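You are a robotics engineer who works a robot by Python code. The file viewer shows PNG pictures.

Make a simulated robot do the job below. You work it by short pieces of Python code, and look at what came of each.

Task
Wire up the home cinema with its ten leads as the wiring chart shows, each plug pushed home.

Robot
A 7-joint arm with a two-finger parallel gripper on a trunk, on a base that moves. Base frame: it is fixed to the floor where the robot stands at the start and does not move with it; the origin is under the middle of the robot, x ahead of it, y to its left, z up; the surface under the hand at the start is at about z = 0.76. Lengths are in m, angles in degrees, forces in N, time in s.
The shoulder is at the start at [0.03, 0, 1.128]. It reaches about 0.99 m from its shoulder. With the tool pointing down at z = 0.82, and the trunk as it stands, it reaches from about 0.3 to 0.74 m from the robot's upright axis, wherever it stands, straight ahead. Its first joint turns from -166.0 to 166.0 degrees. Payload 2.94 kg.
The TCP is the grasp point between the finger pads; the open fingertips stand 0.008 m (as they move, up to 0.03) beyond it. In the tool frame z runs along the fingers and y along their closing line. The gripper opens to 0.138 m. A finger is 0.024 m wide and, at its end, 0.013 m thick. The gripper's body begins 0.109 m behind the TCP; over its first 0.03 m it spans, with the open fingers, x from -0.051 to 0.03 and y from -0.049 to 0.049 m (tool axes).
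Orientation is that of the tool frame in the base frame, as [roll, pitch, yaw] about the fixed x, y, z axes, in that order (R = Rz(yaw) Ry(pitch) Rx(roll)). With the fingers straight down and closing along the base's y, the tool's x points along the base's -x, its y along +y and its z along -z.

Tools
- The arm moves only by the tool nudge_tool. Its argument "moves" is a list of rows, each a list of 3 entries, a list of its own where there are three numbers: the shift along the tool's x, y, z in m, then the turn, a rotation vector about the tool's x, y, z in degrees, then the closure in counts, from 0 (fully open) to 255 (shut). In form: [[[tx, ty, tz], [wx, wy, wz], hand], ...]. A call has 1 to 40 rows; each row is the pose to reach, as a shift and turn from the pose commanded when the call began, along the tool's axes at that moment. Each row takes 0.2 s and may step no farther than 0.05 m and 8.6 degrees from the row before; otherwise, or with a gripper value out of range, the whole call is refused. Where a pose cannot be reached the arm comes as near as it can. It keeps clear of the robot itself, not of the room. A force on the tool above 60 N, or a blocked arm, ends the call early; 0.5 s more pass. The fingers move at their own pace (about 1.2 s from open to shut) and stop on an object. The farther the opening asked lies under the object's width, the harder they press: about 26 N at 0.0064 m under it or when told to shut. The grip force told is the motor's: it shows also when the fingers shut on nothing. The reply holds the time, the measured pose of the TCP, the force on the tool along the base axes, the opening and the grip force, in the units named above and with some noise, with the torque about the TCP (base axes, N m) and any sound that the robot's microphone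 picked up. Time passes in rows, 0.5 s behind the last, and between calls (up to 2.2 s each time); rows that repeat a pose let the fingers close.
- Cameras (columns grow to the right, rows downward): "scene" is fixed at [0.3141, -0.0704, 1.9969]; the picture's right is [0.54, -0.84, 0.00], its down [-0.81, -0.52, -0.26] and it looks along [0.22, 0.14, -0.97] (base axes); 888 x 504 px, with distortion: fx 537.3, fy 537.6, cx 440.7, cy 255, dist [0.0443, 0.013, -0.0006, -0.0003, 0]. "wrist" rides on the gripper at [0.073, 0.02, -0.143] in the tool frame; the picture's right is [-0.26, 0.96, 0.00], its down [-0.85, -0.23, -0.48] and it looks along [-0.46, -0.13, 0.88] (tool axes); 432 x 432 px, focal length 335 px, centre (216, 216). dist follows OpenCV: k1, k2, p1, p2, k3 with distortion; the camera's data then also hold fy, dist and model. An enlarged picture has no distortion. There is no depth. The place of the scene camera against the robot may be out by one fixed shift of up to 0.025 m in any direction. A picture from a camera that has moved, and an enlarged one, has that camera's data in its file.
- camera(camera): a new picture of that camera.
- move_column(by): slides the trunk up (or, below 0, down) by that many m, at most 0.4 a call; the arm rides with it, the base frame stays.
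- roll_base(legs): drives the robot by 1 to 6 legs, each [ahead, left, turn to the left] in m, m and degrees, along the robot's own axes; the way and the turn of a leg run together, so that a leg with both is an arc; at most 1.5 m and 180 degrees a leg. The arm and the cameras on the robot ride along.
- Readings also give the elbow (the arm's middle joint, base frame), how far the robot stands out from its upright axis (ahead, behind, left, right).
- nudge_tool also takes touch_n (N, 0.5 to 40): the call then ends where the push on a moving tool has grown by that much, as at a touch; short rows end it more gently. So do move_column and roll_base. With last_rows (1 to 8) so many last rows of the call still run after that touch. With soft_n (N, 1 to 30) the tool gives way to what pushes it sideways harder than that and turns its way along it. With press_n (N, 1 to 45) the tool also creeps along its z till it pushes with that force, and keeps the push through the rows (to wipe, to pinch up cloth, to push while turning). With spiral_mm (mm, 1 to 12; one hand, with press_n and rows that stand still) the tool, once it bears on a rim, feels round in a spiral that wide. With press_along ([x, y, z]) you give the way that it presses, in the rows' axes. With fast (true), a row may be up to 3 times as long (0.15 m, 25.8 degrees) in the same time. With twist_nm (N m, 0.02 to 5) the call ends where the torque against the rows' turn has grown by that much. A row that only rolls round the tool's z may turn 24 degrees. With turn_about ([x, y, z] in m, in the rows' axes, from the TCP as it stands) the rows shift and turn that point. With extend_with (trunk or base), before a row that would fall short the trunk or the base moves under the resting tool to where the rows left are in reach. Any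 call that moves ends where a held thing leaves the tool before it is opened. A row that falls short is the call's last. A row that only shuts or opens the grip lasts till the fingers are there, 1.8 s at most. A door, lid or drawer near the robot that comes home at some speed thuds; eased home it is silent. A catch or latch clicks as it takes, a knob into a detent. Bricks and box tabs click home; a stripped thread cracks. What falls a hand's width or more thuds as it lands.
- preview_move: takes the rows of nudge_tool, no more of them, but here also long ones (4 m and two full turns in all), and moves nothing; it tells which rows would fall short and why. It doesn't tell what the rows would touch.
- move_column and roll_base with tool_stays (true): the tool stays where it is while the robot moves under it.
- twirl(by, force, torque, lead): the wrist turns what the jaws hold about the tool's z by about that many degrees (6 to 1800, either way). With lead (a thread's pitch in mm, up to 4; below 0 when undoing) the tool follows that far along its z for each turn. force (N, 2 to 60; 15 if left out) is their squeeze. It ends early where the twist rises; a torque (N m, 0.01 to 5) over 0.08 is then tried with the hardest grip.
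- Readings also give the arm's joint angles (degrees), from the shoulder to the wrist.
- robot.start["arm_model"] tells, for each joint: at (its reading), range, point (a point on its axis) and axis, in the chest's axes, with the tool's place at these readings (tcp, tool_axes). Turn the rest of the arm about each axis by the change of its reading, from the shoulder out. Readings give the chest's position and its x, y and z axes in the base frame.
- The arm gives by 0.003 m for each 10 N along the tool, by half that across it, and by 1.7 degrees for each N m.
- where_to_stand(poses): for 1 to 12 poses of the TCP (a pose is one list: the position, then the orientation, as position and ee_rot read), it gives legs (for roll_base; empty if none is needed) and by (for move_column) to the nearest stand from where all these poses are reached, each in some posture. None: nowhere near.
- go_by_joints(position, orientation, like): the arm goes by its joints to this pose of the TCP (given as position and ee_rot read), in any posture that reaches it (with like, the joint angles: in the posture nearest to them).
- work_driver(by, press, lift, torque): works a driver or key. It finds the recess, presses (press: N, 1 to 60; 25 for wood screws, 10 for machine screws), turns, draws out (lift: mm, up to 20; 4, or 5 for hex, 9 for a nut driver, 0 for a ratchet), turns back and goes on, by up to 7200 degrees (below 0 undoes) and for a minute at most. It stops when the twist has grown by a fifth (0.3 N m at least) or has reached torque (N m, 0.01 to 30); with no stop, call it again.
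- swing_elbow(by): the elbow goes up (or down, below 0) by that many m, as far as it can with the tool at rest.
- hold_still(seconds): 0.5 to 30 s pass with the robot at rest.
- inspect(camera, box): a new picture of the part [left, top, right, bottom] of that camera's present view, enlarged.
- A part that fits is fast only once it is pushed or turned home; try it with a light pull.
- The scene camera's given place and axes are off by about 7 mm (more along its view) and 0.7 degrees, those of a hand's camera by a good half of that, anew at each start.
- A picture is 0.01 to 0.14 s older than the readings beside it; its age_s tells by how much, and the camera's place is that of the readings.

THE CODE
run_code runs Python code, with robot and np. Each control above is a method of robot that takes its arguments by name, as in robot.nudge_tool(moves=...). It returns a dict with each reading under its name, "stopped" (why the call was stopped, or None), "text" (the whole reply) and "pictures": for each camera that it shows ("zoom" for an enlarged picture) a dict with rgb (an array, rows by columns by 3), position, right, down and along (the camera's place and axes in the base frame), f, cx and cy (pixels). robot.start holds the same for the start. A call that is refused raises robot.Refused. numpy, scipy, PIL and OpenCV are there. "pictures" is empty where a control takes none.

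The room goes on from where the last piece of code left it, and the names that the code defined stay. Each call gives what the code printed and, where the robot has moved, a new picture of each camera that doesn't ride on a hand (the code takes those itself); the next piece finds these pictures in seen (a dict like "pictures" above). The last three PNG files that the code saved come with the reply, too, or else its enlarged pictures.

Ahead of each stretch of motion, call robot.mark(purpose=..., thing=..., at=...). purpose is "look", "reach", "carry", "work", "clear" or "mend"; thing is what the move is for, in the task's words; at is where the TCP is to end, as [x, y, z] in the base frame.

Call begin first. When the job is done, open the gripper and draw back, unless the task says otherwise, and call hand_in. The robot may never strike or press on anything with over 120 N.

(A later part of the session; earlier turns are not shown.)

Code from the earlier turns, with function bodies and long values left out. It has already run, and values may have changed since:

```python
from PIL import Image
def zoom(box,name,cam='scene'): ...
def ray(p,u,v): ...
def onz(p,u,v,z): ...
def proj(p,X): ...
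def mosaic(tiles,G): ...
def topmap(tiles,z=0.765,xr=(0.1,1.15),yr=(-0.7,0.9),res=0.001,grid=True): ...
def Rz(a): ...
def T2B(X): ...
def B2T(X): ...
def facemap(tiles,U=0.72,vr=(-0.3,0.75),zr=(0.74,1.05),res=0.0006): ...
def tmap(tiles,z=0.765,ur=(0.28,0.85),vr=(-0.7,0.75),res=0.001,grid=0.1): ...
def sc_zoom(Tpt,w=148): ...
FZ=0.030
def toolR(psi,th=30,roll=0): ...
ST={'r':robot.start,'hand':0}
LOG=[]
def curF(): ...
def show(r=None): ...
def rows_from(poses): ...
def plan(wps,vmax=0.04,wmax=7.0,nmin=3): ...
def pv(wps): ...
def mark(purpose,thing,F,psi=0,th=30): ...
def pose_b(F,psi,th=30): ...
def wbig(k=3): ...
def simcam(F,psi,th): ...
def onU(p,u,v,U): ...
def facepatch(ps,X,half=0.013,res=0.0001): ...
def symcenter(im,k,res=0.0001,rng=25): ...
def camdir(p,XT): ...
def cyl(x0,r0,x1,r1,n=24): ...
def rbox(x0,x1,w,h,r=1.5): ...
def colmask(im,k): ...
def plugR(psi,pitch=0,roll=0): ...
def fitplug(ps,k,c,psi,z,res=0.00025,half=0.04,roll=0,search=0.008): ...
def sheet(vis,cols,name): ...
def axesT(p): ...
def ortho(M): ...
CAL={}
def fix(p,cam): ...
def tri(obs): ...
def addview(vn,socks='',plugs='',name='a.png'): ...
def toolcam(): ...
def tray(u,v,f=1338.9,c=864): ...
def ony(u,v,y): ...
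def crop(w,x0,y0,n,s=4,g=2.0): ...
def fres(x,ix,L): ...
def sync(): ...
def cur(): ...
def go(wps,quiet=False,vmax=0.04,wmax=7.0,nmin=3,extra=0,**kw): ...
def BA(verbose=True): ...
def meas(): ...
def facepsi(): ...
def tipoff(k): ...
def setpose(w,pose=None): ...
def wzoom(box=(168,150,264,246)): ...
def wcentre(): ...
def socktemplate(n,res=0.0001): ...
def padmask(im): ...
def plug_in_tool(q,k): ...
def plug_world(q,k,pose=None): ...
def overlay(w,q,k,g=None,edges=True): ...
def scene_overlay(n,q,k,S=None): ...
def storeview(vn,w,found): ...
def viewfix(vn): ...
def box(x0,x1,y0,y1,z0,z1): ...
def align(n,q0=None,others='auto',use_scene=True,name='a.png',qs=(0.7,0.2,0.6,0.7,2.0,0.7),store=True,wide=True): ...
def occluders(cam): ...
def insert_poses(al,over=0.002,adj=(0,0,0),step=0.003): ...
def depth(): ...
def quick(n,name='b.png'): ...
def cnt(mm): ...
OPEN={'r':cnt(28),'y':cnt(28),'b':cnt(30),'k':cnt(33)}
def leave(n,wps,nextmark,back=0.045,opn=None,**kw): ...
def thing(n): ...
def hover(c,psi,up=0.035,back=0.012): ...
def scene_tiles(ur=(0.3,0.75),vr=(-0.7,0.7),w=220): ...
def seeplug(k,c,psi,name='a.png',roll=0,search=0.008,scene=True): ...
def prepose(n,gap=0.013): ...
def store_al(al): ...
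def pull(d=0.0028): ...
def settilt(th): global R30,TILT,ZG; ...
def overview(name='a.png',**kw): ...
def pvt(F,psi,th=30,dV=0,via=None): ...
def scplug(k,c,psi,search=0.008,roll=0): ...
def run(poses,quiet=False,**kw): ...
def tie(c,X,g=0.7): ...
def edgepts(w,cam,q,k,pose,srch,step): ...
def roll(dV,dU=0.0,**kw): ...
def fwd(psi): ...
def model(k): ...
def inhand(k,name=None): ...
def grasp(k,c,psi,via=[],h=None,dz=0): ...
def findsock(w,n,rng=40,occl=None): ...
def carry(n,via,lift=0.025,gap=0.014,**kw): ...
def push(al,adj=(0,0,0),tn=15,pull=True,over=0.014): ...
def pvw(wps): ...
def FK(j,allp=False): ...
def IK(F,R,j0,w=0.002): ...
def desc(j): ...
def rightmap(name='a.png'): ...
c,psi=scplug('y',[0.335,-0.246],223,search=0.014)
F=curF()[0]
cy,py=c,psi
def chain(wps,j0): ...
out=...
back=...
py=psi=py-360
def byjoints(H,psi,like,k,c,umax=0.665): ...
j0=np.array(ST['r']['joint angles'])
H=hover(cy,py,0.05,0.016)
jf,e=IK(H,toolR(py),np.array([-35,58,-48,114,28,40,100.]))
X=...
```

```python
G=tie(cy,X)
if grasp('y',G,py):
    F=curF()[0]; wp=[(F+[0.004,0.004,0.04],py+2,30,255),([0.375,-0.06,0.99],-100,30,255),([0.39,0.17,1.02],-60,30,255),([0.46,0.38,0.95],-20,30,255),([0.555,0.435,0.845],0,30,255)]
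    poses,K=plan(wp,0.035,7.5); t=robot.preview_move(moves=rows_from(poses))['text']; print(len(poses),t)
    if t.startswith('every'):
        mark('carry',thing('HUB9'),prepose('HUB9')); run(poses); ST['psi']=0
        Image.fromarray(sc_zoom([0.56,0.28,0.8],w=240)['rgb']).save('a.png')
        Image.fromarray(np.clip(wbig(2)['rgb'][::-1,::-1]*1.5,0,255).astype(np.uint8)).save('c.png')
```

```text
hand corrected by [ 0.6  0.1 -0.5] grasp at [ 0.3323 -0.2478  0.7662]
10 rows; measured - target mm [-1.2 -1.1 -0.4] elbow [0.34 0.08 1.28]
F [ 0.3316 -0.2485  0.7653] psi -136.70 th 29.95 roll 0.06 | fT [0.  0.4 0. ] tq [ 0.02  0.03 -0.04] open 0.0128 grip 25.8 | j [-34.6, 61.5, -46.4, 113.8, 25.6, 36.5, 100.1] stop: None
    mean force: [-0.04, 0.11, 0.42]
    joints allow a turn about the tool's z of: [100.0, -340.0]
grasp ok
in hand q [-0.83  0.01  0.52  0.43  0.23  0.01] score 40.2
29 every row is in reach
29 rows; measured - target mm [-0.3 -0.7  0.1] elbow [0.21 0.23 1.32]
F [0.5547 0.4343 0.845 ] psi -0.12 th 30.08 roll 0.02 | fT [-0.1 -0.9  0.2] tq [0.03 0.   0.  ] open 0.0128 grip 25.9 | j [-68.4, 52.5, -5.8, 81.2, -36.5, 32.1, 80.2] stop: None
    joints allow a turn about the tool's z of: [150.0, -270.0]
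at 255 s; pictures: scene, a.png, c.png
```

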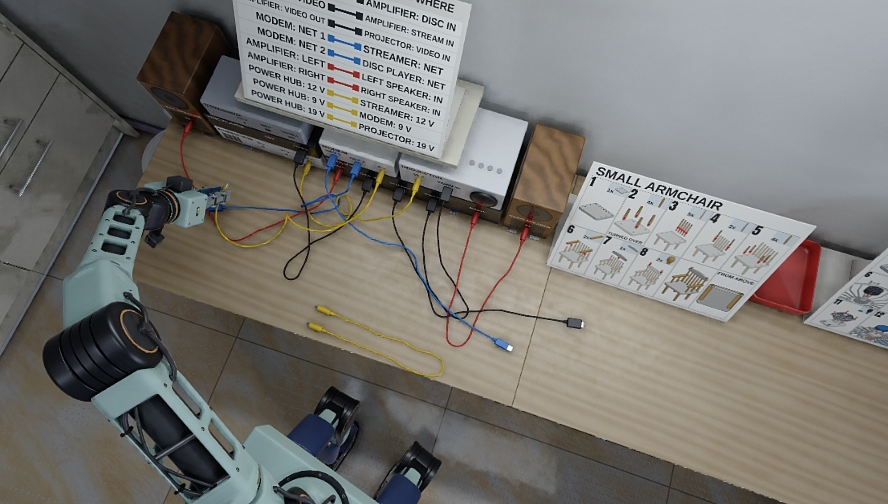

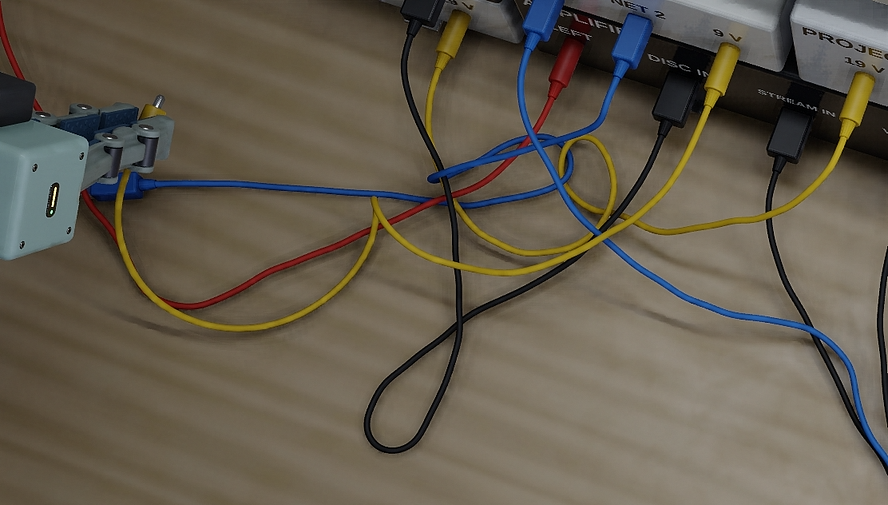

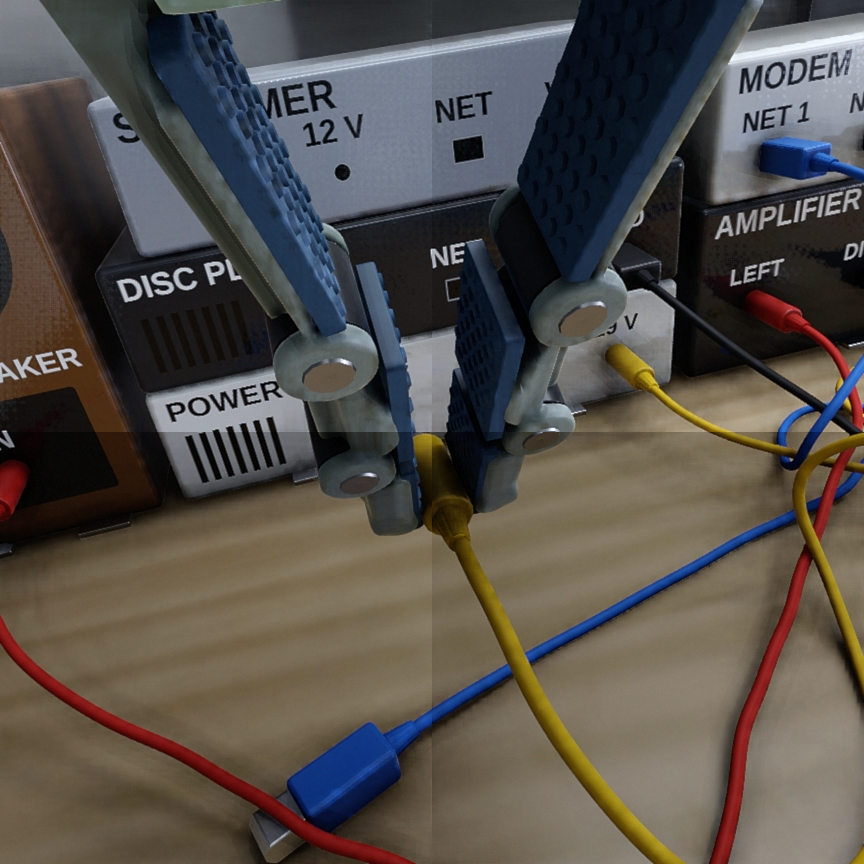

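```python
al=carry('HUB9',[([0.63,0.432,0.797],0)],lift=0,vmax=0.025)
```

```text
8 rows; measured - target mm [1.2 1.6 0.5] elbow [0.29 0.22 1.22]
F [0.6696 0.4269 0.7869] psi 0.21 th 30.05 roll -0.05 | fT [ 0.3  0.7 -0.7] tq [-0.02  0.    0.02] open 0.0128 grip 25.5 | j [-56.6, 70.1, -0.3, 54.6, -33.4, 36.8, 65.6] stop: None
    joints allow a turn about the tool's z of: [140.0, -250.0]
HUB9 [ 0.  -0.3] 0.96/0.48; HUB12 [ 0.  -0.3]
tool shift [-0.2  0.1  0.5  0.1  0.1 -0.1] q [-0.88 -0.01  0.78 -0.09  0.66  0.02] edges {'wrist': 54, 'scene': 44} scene socket 0.96 [ 0.  -0.1  0. ]
socket - tip mm [13.47 -2.24 -1.39]
at 257 s; pictures: scene, a.png
```

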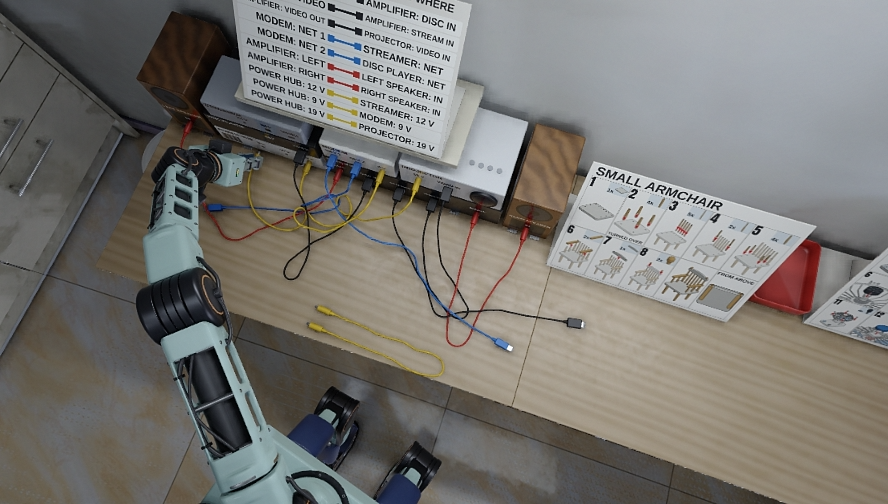

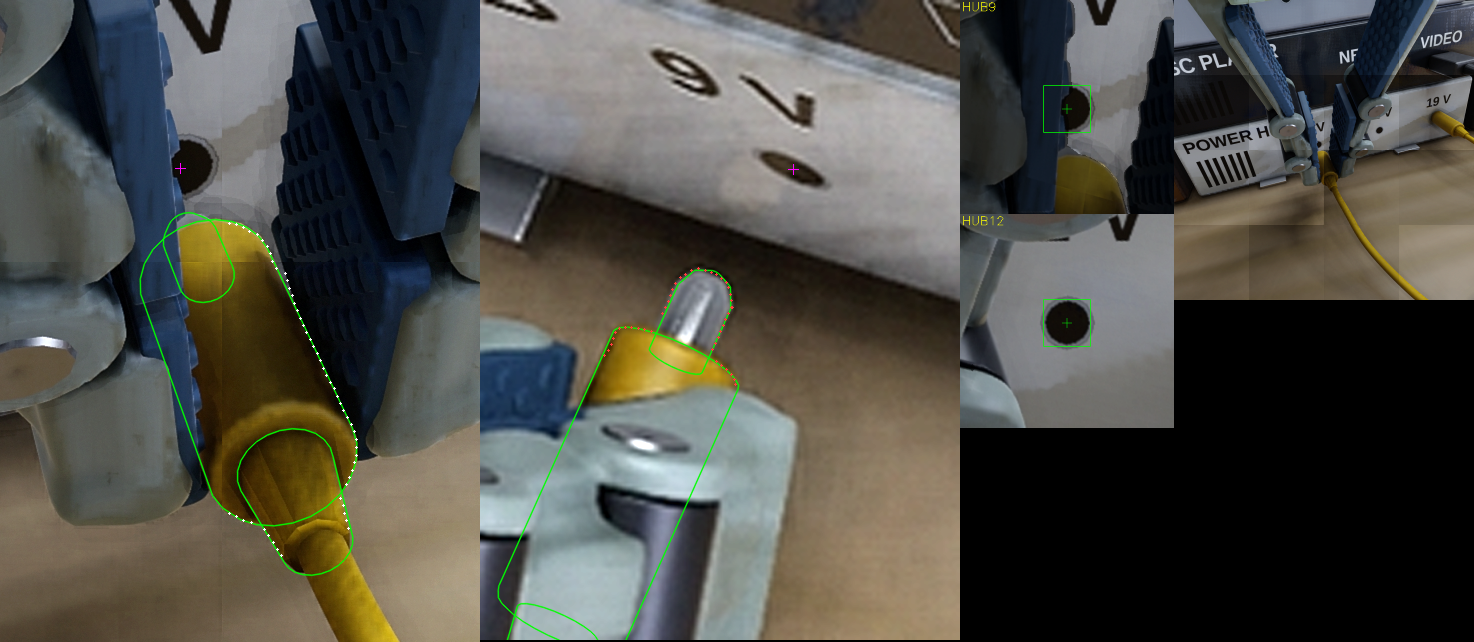

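```python
r=push(al,tn=14); store_al(al)
if r['home']:
    c,psi=scplug('y',CAL['P']['yB2'],87)
    leave('HUB9',[([0.58,0.39,0.875],12,30,OPEN['y']),([0.43,0.23,0.87],55,30,OPEN['y']),(hover(c,psi),psi,30,OPEN['y'])],('reach',thing('HUB12'),c,psi),wmax=8,vmax=0.042)
    X,psi2=seeplug('y',c,psi,scene=False)
    Image.fromarray(sc_zoom([0.6,0.33,0.8],w=220)['rgb']).save('b.png')
```

```text
16 rows; measured - target mm [-11.4   0.7  -0.1] elbow [0.3  0.21 1.19]
F [0.6928 0.4255 0.7863] psi 0.42 th 29.01 roll 0.12 | fT [ 0.1 -1.4 -0.5] tq [-0.01 -0.01 -0.05] open 0.0128 grip 26.0 | j [-53.7, 74.2, 2.6, 45.7, -31.6, 41.0, 59.6] stop: None
    joints allow a turn about the tool's z of: [130.0, -240.0]
    a touch in row 13; it went on from row 14
    heard: snap
tip - socket [array([10. ,  0.8, -0.2]), array([10. ,  0.8, -0.2])] pin 10
HOME
scene sees [0.3433 0.1477 0.7662] 85.6
released: open 0.028 f [-0.2  0.7 -0.6]
16 rows; measured - target mm [ 0.5 -0.1 -1.9] elbow [0.26 0.01 1.41]
F [0.3428 0.1357 0.7995] psi 85.62 th 29.97 roll -0.11 | fT [ 0.8  0.3 -0.2] tq [0.05 0.02 0.  ] open 0.028 grip 0.0 | j [-21.5, 35.2, -7.9, 139.5, -93.6, -34.4, 10.2] stop: None
    joints allow a turn about the tool's z of: [160.0, -180.0]
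wrist [0.3413 0.1481 0.7662] 85.3
at 265 s; pictures: scene, a.png, b.png
```

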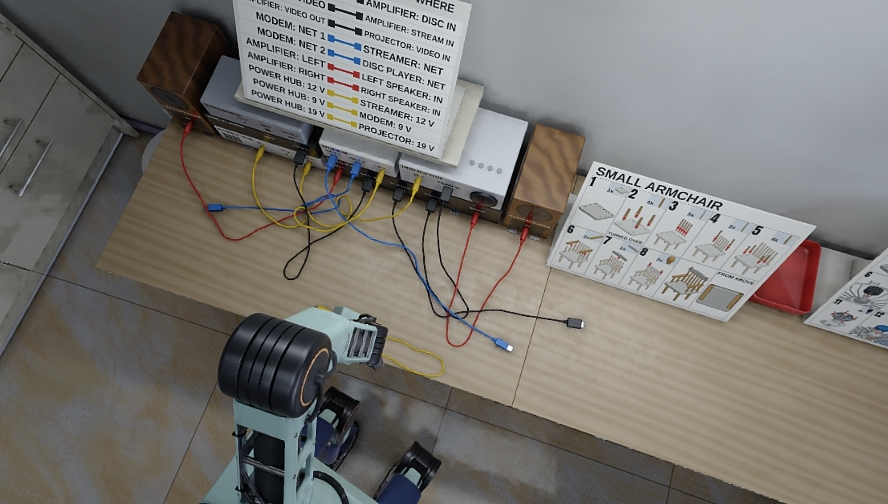

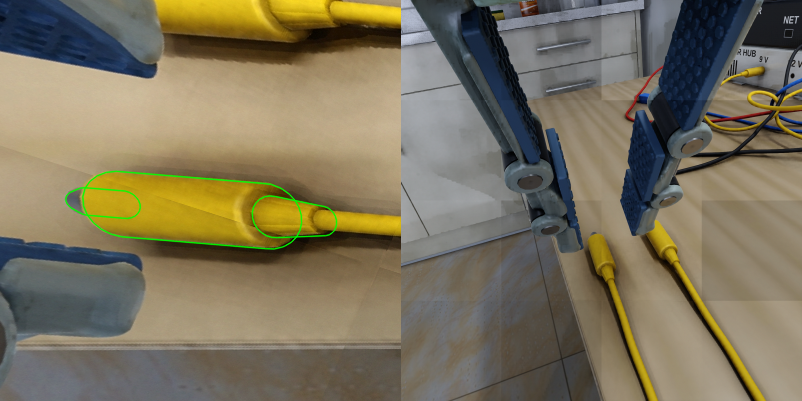

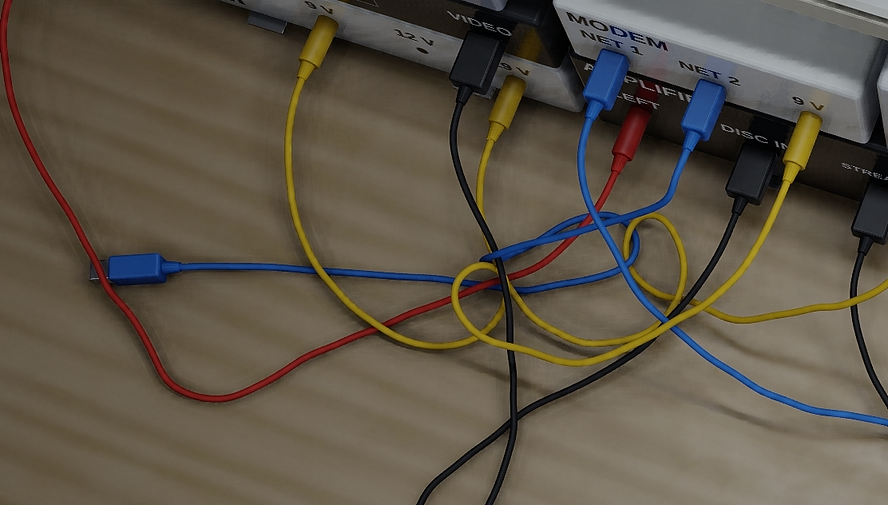

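```python
def carry_pv(n,via,lift=0.025,gap=0.014,vmax=0.035,wmax=7.5):
    F,psi,th,_=curF(); psi=ST['psi']
    wp=[(F+[0,0,lift],psi,th,255)]*(lift>0)+[(v[0],v[1],TILT,255) for v in via]+[(prepose(n,gap),0,TILT,255)]
    poses,K=plan(wp,vmax,wmax); poses=poses[:39]+[(CAL['S'][n]-[0.002,0,0],toolR(0),255)]; t=robot.preview_move(moves=rows_from(poses))['text']; print(len(poses),t[:400])
    if t.startswith('every'): return carry(n,via,lift=lift,gap=gap,vmax=vmax,wmax=wmax)
G=tie(c,X)
if grasp('y',G,85.5):
    al=carry_pv('HUB12',[([0.40,0.26,0.86],65),([0.53,0.36,0.875],20),([0.63,0.368,0.81],2)],lift=0.03)
```

```text
hand corrected by [ 1.4 -0.3  0. ] grasp at [0.3427 0.1478 0.7662]
9 rows; measured - target mm [-1.9  0.2  0.8] elbow [0.29 0.02 1.38]
F [0.3417 0.1479 0.7659] psi 85.57 th 29.93 roll -0.10 | fT [ 0.  -0.2 -0.3] tq [-0.    0.03 -0.01] open 0.0128 grip 25.2 | j [-21.9, 41.6, -5.5, 138.2, -83.5, -33.4, 1.3] stop: None
    mean force: [0.07, 0.11, 0.24]
    joints allow a turn about the tool's z of: [170.0, -170.0]
grasp ok
in hand q [ 0.49  0.09  0.24  0.02 -0.48  0.01] score 39.8
20 every row is in reach
19 rows; measured - target mm [ 2.2 -1.9  2.3] elbow [0.28 0.21 1.26]
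F [0.6696 0.3639 0.789 ] psi 0.20 th 30.06 roll -0.04 | fT [ 0.7 -0.5 -0.4] tq [0.   0.02 0.  ] open 0.0128 grip 25.9 | j [-56.2, 63.2, -7.1, 69.8, -28.9, 26.4, 63.2] stop: None
    joints allow a turn about the tool's z of: [160.0, -250.0]
HUB12 [-2.1  2.8] 0.00/0.39; S12 [0.1 0.7]
tool shift [-0.5 -0.1 -0.7  0.3  0.1 -0. ] q [ 0.49  0.1   0.27  0.12 -0.87  0.02] edges {'wrist': 51, 'scene': 46} scene socket 0.96 [ 0.   0.1 -0.2]
socket - tip mm [12.44  0.67 -1.1 ]
at 271 s; pictures: scene, a.png
```

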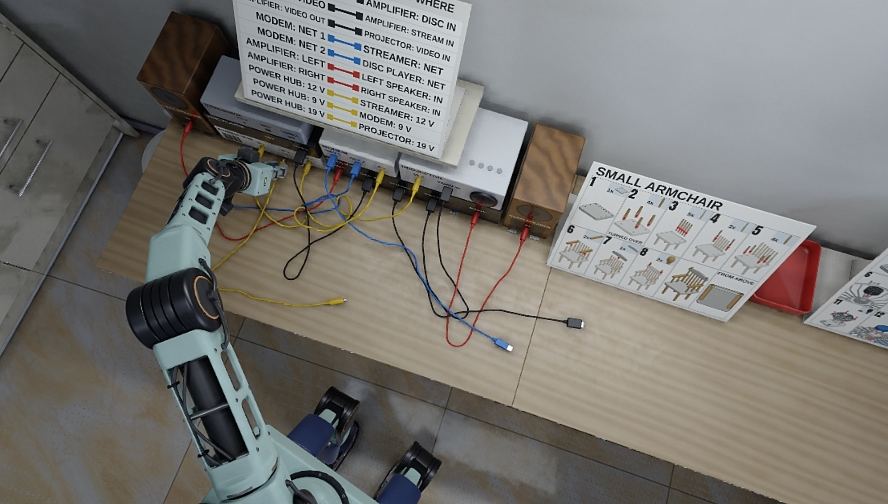

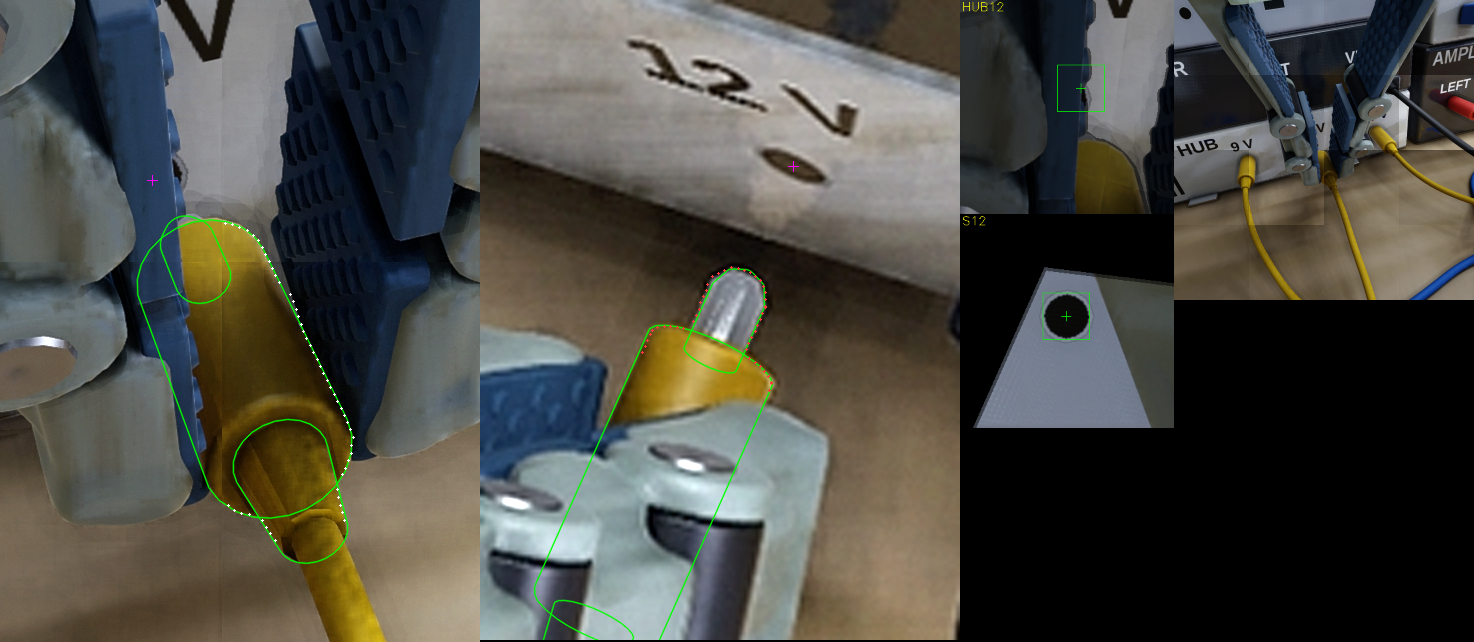

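```python
r=push(al,tn=14,adj=(0,0,0.3))
T=scene_tiles(ur=(0.28,0.74),vr=(0.0,0.66),w=160); Image.fromarray(tmap(T,z=0.766,ur=(0.28,0.74),vr=(0.0,0.66),res=0.0006,grid=0.05)).save('a.png')
```

```text
16 rows; measured - target mm [-12.    0.9  -0.1] elbow [0.29 0.2  1.25]
F [0.691  0.3655 0.787 ] psi -0.20 th 30.75 roll 0.25 | fT [ 1.3 -0.2 -0.6] tq [-0.   -0.02  0.06] open 0.0128 grip 25.9 | j [-54.5, 66.0, -6.3, 64.4, -28.3, 27.9, 61.4] stop: None
    joints allow a turn about the tool's z of: [160.0, -250.0]
    a touch in row 13; it went on from row 14
    heard: snap
tip - socket [array([ 9.4,  0.8, -0.2]), array([ 9.4,  0.8, -0.2])] pin 10
HOME
at 275 s; pictures: scene, b.png, a.png
```

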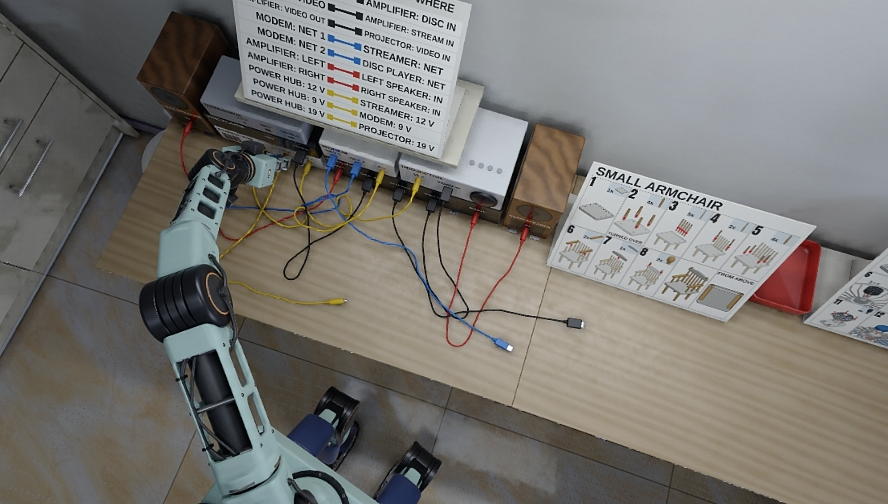

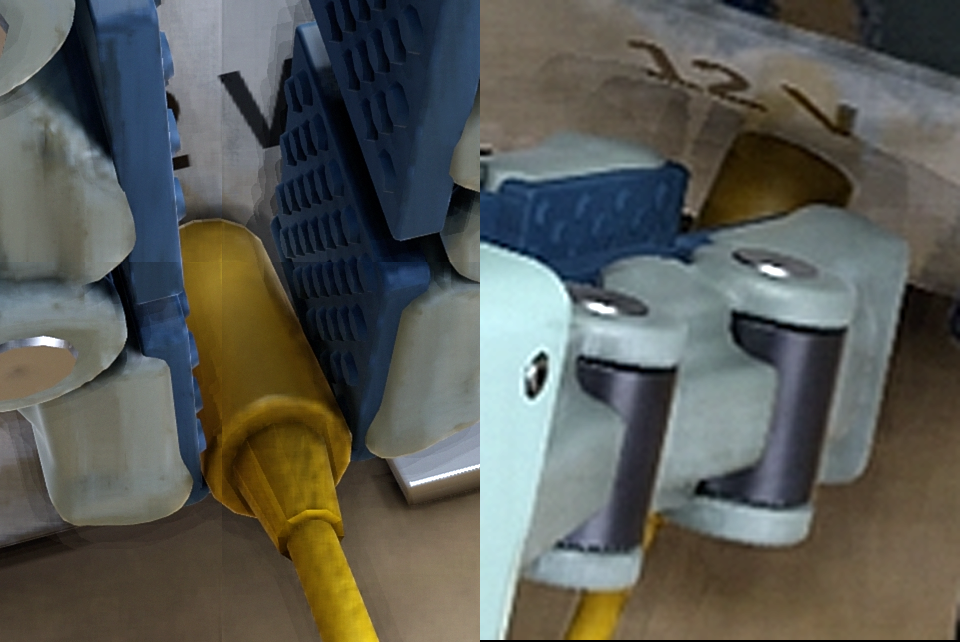

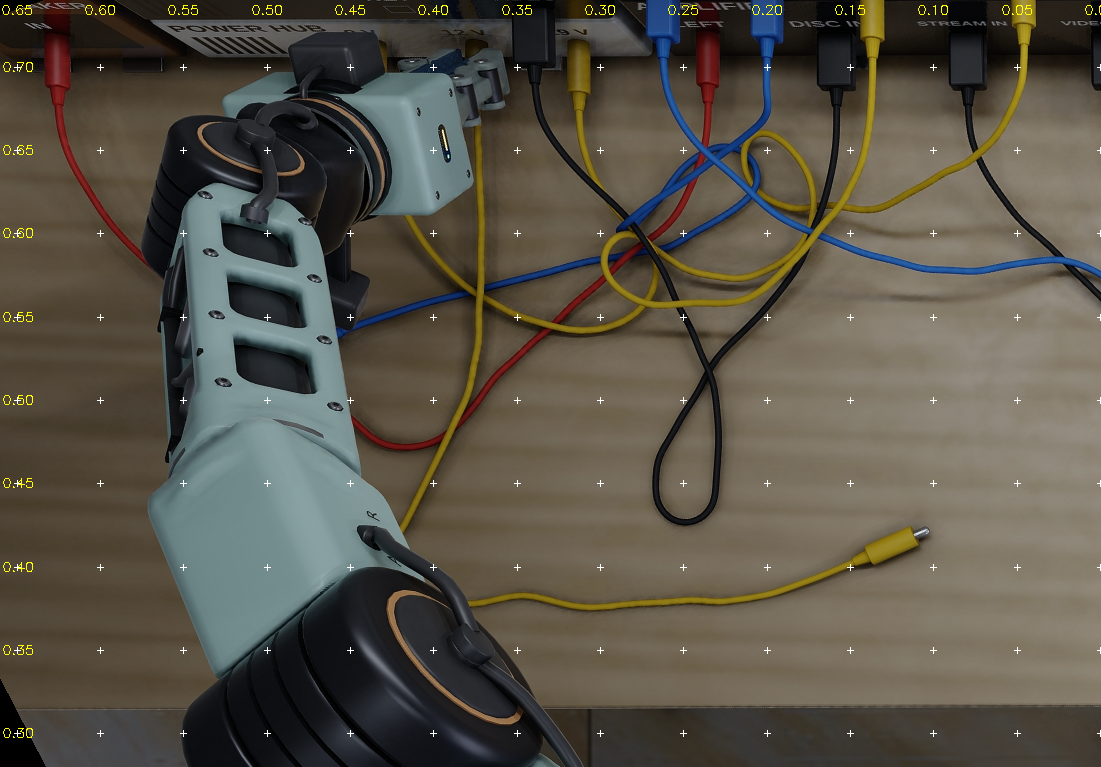

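```python
c=np.array([0.531,0.482,0.7662]); psi=109
leave('HUB12',[([0.57,0.42,0.85],50,30,cnt(26)),(hover(c,psi),psi,30,cnt(25))],('reach',thing('DNET'),c,psi),wmax=8)
X,psi2=seeplug('b',c,psi,scene=False)
```

```text
released: open 0.0278 f [ 1.3 -0.   1.3]
18 rows; measured - target mm [-1.3 -1.8 -0.7] elbow [0.38 0.06 1.16]
F [0.5339 0.4693 0.8007] psi 109.09 th 29.95 roll -0.12 | fT [-0.6  0.4 -0.1] tq [ 0.01 -0.02  0.  ] open 0.0255 grip 0.2 | j [-20.2, 82.5, 63.0, 59.1, -40.9, 54.3, -62.9] stop: None
    joints allow a turn about the tool's z of: [270.0, -120.0]
wrist [0.5313 0.4801 0.7662] 112.3
at 280 s; pictures: scene, a.png
```

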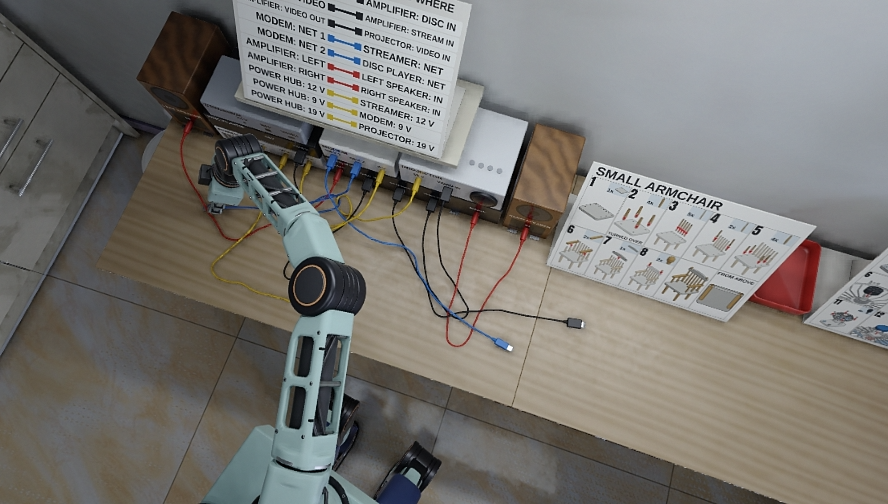

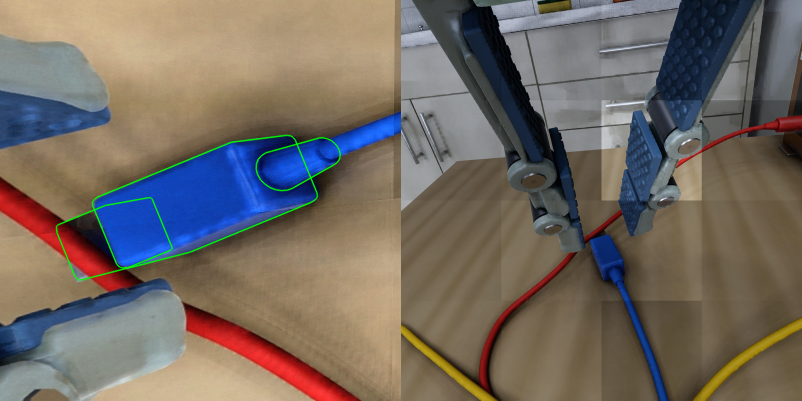

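```python
G=X-0.001*fwd(112)
if grasp('b',G,112.3):
    ST['q']=np.array(ST['q']); F=curF()[0]; b=F-0.016*fwd(112)
    al=carry_pv('DNET',[(b+[0,0,0.002],112),(b-0.008*fwd(112)+[0,0,0.035],104),([0.575,0.425,0.845],55),([0.625,0.392,0.848],12)],lift=0,gap=0.017,vmax=0.018)
```

```text
9 rows; measured - target mm [-2.2  1.7 -0.6] elbow [0.38 0.07 1.13]
F [0.5305 0.4801 0.7652] psi 112.26 th 30.00 roll -0.04 | fT [-0.3 -1.3  0.9] tq [-0.01 -0.01  0.03] open 0.0152 grip 25.7 | j [-23.5, 88.0, 64.4, 52.2, -42.9, 56.5, -67.7] stop: None
    mean force: [0.03, -0.69, 1.15]
    joints allow a turn about the tool's z of: [270.0, -110.0]
grasp ok
in hand q [-0.22 -0.08  0.73 -0.07  1.06 -0.06] score 41.5
21 every row is in reach
20 rows; measured - target mm [ 1.  -2.7 -1.5] elbow [0.28 0.2  1.28]
F [0.664  0.3839 0.8392] psi 0.22 th 30.11 roll -0.11 | fT [ 0.  -0.3  0.1] tq [0.01 0.02 0.03] open 0.0152 grip 25.9 | j [-55.7, 59.2, -3.2, 68.3, -31.1, 32.6, 63.2] stop: None
    joints allow a turn about the tool's z of: [160.0, -250.0]
DNET [-0.1  0.2] 0.94/0.37; S12 [-0.2  0.6]; SNET [-0.4  0.5]
tool shift [ 0.5  0.1 -0.5 -1.3 -0.2  0.3] q [-0.43 -0.13  0.71  0.4   1.22 -0.02] edges {'wrist': 76, 'scene': 43} scene socket 0.80 [ 0.   0.  -0.2]
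socket - tip mm [15.98  0.69  1.02]
at 287 s; pictures: scene, a.png
```

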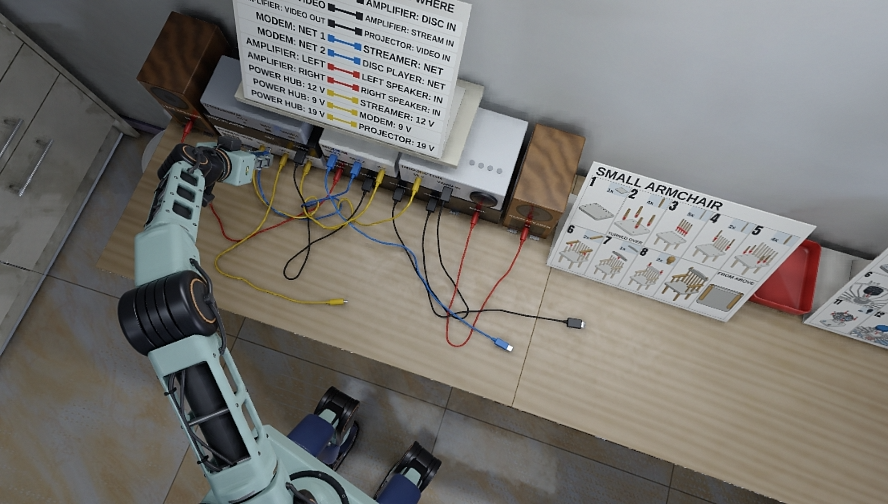

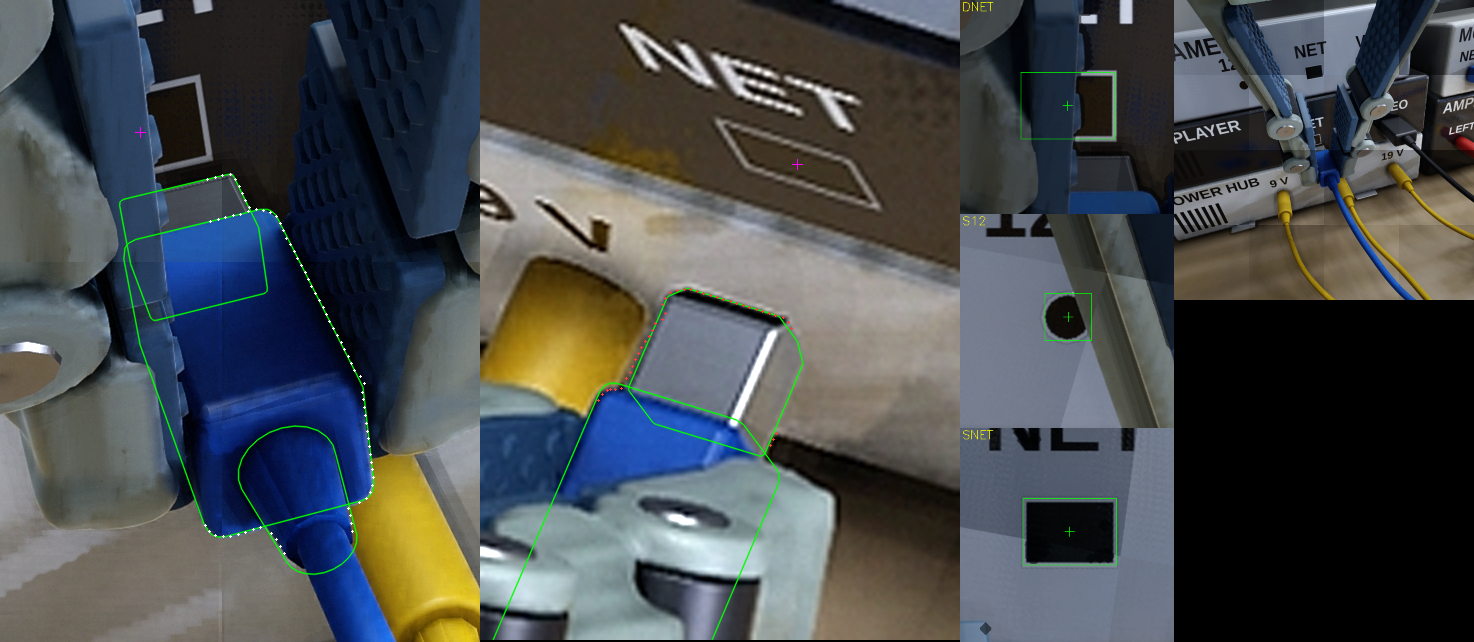

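```python
r=push(al); store_al(al)
if r['home']:
    c,psi=scplug('y',[0.413,0.126],-65)
    leave('DNET',[([0.56,0.33,0.91],-12,30,OPEN['y']),([0.44,0.19,0.87],-48,30,OPEN['y']),(hover(c,psi),psi,30,OPEN['y'])],('reach',thing('S12'),c,psi),wmax=8,vmax=0.042)
    X,psi2=seeplug('y',c,psi,scene=False)
    Image.fromarray(sc_zoom([0.6,0.33,0.8],w=220)['rgb']).save('b.png')
```

```text
17 rows; measured - target mm [-11.2   0.4   0.5] elbow [0.3  0.2  1.26]
F [0.6918 0.3855 0.8424] psi -0.42 th 28.66 roll 0.20 | fT [ 1.8 -0.2 -3.2] tq [0.01 0.02 0.01] open 0.0152 grip 26.6 | j [-51.8, 63.6, 0.4, 57.9, -28.5, 38.6, 57.2] stop: None
    joints allow a turn about the tool's z of: [150.0, -240.0]
    a touch in row 14; it went on from row 15
    heard: snap
tip - socket [array([11.3,  0.5,  2. ]), array([12.2,  0.4,  0.5])] pin 12
HOME
scene sees [0.4119 0.1252 0.7662] -68.1
released: open 0.03 f [-0.3 -0.1  0.1]
14 rows; measured - target mm [1.9 0.4 0.6] elbow [0.17 0.23 1.36]
F [0.4091 0.1368 0.8017] psi -67.92 th 30.17 roll 0.02 | fT [ 0.2  0.8 -0.1] tq [-0.04 -0.02  0.01] open 0.0288 grip 0.1 | j [-77.1, 45.7, -24.6, 115.1, -19.3, 34.7, 127.9] stop: None
    joints allow a turn about the tool's z of: [100.0, -340.0]
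wrist [0.4107 0.1266 0.7662] -67.3
at 295 s; pictures: scene, a.png, b.png
```

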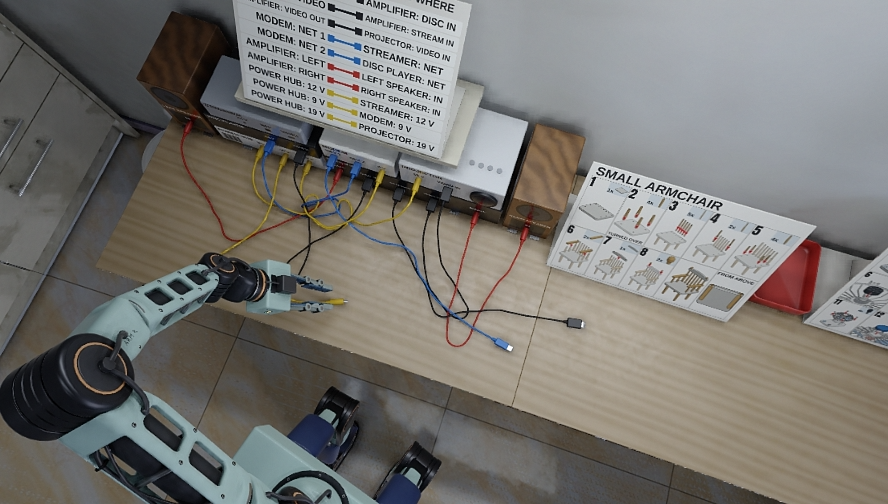

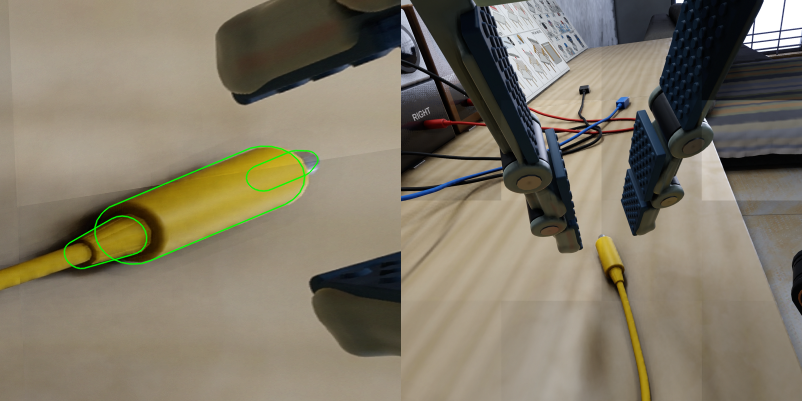

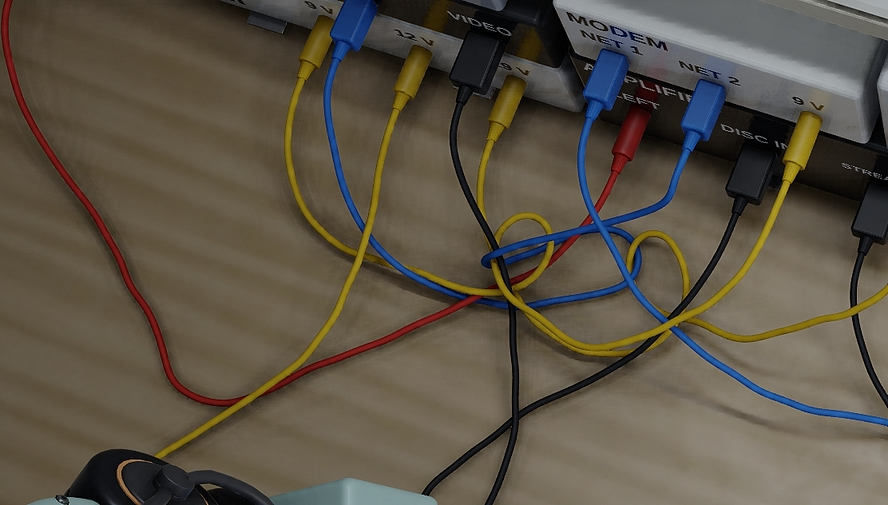

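```python
G=tie(c,X); print(G)
if grasp('y',G,-67.7):
    al=carry_pv('S12',[([0.44,0.27,0.93],-45),([0.53,0.41,0.95],-12),([0.62,0.432,0.91],0)],lift=0.03)
```

```text
hand corrected by [ 0.7 -0.3  0.6] grasp at [0.4115 0.1256 0.7662]
[0.41154295 0.12562037 0.7662    ]
9 rows; measured - target mm [-1. -1.  0.] elbow [0.18 0.24 1.33]
F [0.411  0.1251 0.7655] psi -67.71 th 29.94 roll 0.02 | fT [-0.8  0.1  2.1] tq [-0.03  0.02 -0.04] open 0.0133 grip 25.8 | j [-75.7, 50.7, -24.3, 115.2, -18.9, 29.5, 128.6] stop: None
    mean force: [0.01, 0.35, 1.62]
    joints allow a turn about the tool's z of: [100.0, -340.0]
grasp ok
in hand q [ 0.96 -0.16  1.12 -1.94 -0.03 -0.02] score 31.6
20 every row is in reach
19 rows; measured - target mm [ 1.4 -2.5 -0.6] elbow [0.27 0.21 1.28]
F [0.6682 0.4284 0.8994] psi 0.28 th 29.98 roll -0.13 | fT [ 0.6 -1.2  0.2] tq [ 0.02  0.01 -0.03] open 0.0133 grip 25.4 | j [-58.0, 59.7, -3.0, 56.2, -25.1, 44.1, 57.1] stop: None
    joints allow a turn about the tool's z of: [140.0, -240.0]
S12 [-3.4  4. ] 0.00/0.44; SVID [0.3 0.5]
tool shift [ 0.2 -0.2 -0.4  0.6  0.  -0.9] q [ 1.31 -0.17  0.92 -1.56  0.92 -0.  ] edges {'wrist': 53, 'scene': 50} scene socket 0.96 [ 0.   0.  -0.1]
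socket - tip mm [12.13  2.2   0.7 ]
at 301 s; pictures: scene, a.png
```

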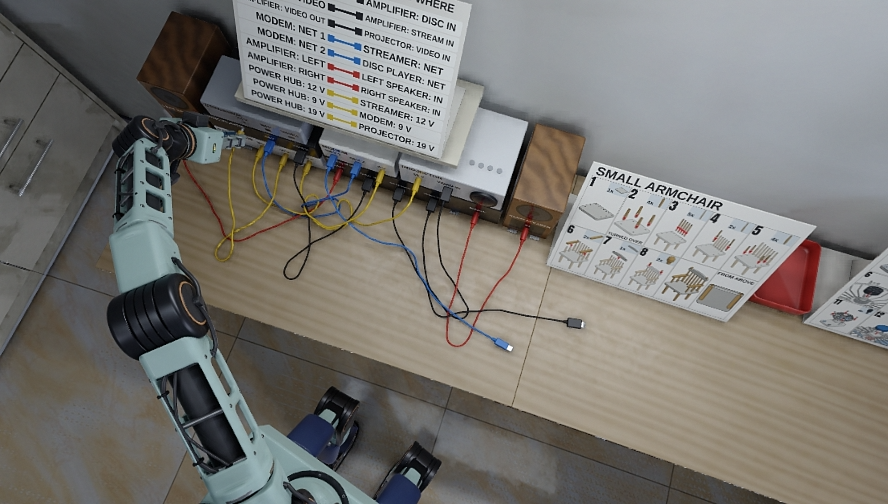

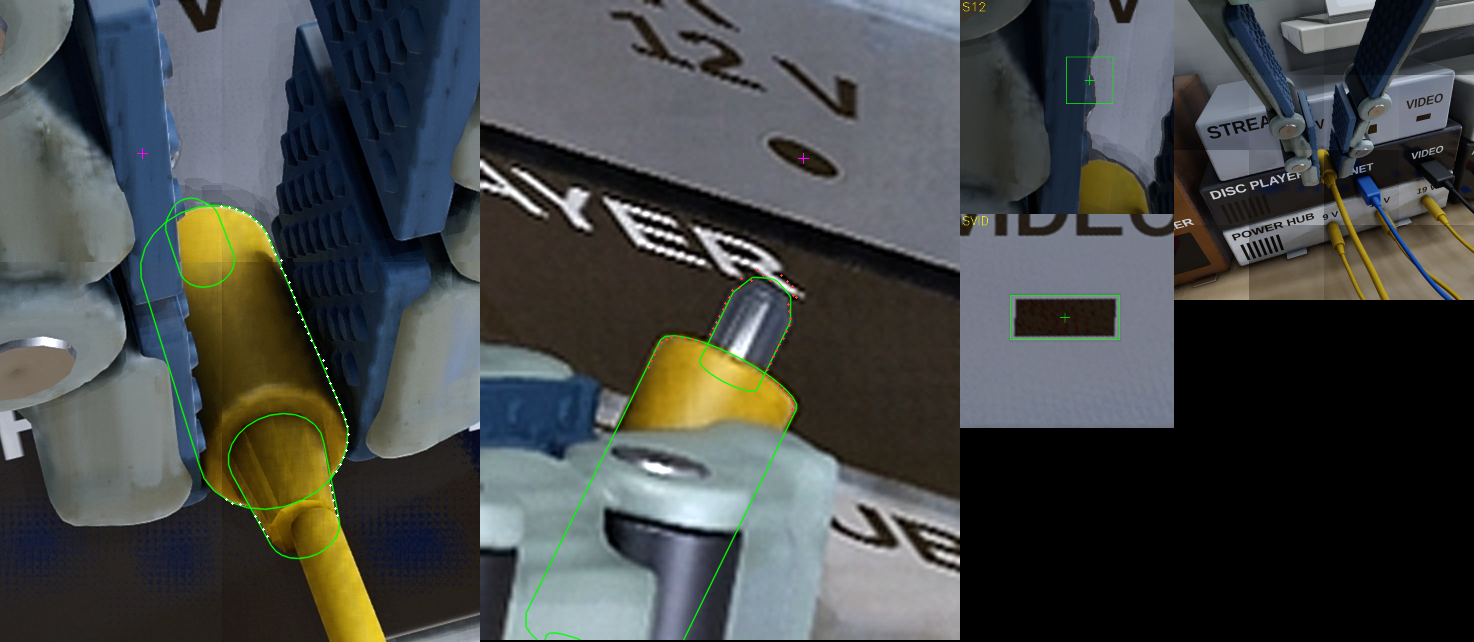

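```python
r=push(al,tn=14)
```

```text
16 rows; measured - target mm [-11.9  -0.    0.8] elbow [0.29 0.21 1.26]
F [0.6893 0.4308 0.9013] psi 1.21 th 28.97 roll -0.35 | fT [ 1.5 -2.  -0.7] tq [-0.03  0.04 -0.08] open 0.0133 grip 25.9 | j [-55.4, 64.0, -0.7, 46.9, -23.6, 48.6, 51.8] stop: None
    joints allow a turn about the tool's z of: [140.0, -230.0]
    a touch in row 13; it went on from row 14
    heard: snap
tip - socket [array([8.7, 0.9, 1.1]), array([ 9.5, -0.2,  0.8])] pin 10
HOME
at 305 s; pictures: scene, b.png
```

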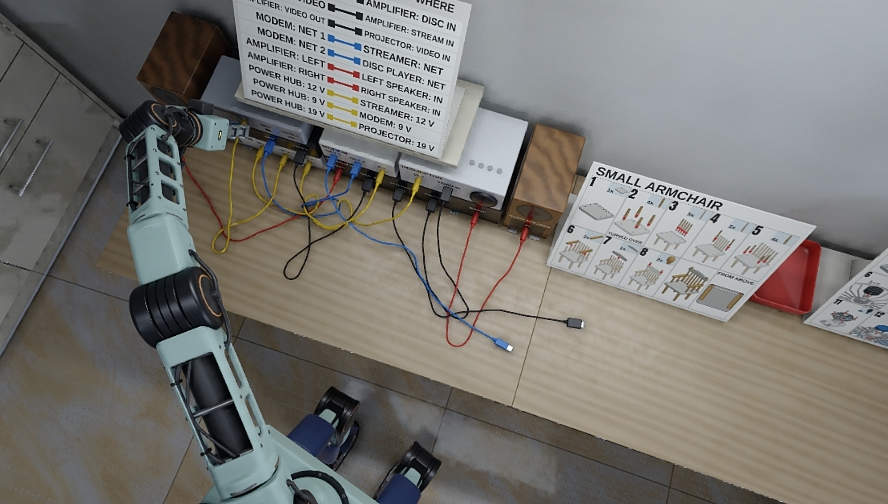

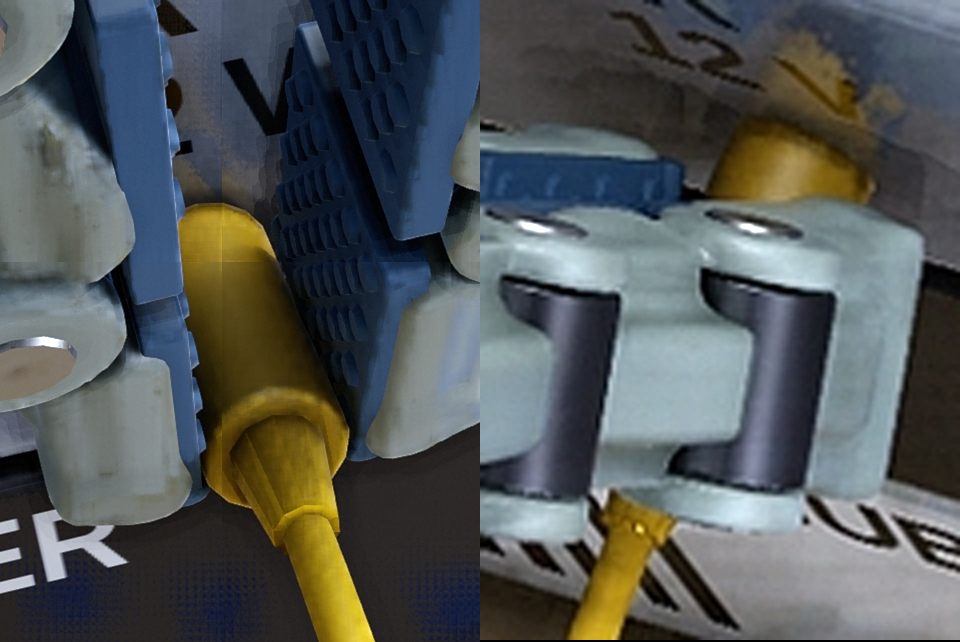

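```python
cb,pb=scplug('b',[0.445,-0.255],-100,search=0.014); print(cb,pb)
print(hover(cb,pb), OPEN, cnt(OPEN['b']) if OPEN['b']<100 else None)
import inspect
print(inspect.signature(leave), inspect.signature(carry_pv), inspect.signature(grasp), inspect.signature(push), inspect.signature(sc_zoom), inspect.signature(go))
print({k:np.round(v,4) for k,v in CAL['S'].items() if k in('SNET','SVID','S12','NET1','ASTR')})
```

```text
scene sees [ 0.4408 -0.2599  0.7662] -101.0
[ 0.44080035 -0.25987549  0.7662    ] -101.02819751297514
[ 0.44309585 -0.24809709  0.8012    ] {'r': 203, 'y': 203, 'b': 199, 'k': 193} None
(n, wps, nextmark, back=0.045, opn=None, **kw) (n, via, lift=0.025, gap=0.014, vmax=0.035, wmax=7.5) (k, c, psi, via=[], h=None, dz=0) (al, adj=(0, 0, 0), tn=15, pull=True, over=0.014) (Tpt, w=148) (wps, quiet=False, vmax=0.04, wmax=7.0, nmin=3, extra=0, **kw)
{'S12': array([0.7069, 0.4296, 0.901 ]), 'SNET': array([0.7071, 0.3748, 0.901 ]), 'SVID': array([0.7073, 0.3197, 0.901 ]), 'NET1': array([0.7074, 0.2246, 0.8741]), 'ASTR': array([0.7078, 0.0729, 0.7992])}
at 305 s; pictures: 1610_zoom.png
```

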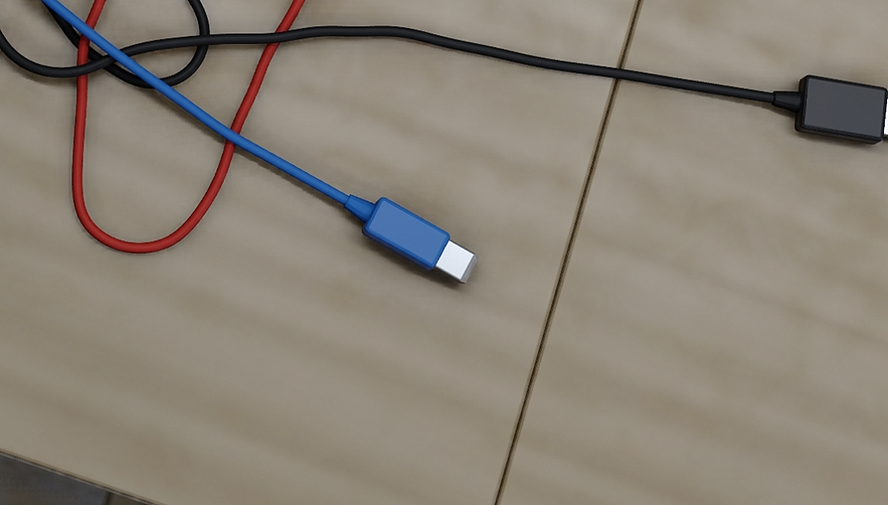

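```python
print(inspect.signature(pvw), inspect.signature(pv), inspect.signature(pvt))
Hb=hover(cb,pb)
wps=[([0.57,0.36,0.96],-12,30,OPEN['b']),([0.49,0.05,0.95],-60,30,OPEN['b']),([0.45,-0.2,0.87],-96,30,OPEN['b']),(Hb,pb,30,OPEN['b'])]
print(pvw([([0.645,0.43,0.91],0,30,203)]+wps))
```

```text
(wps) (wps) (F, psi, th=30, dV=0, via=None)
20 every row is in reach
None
at 305 s; pictures: scene
```

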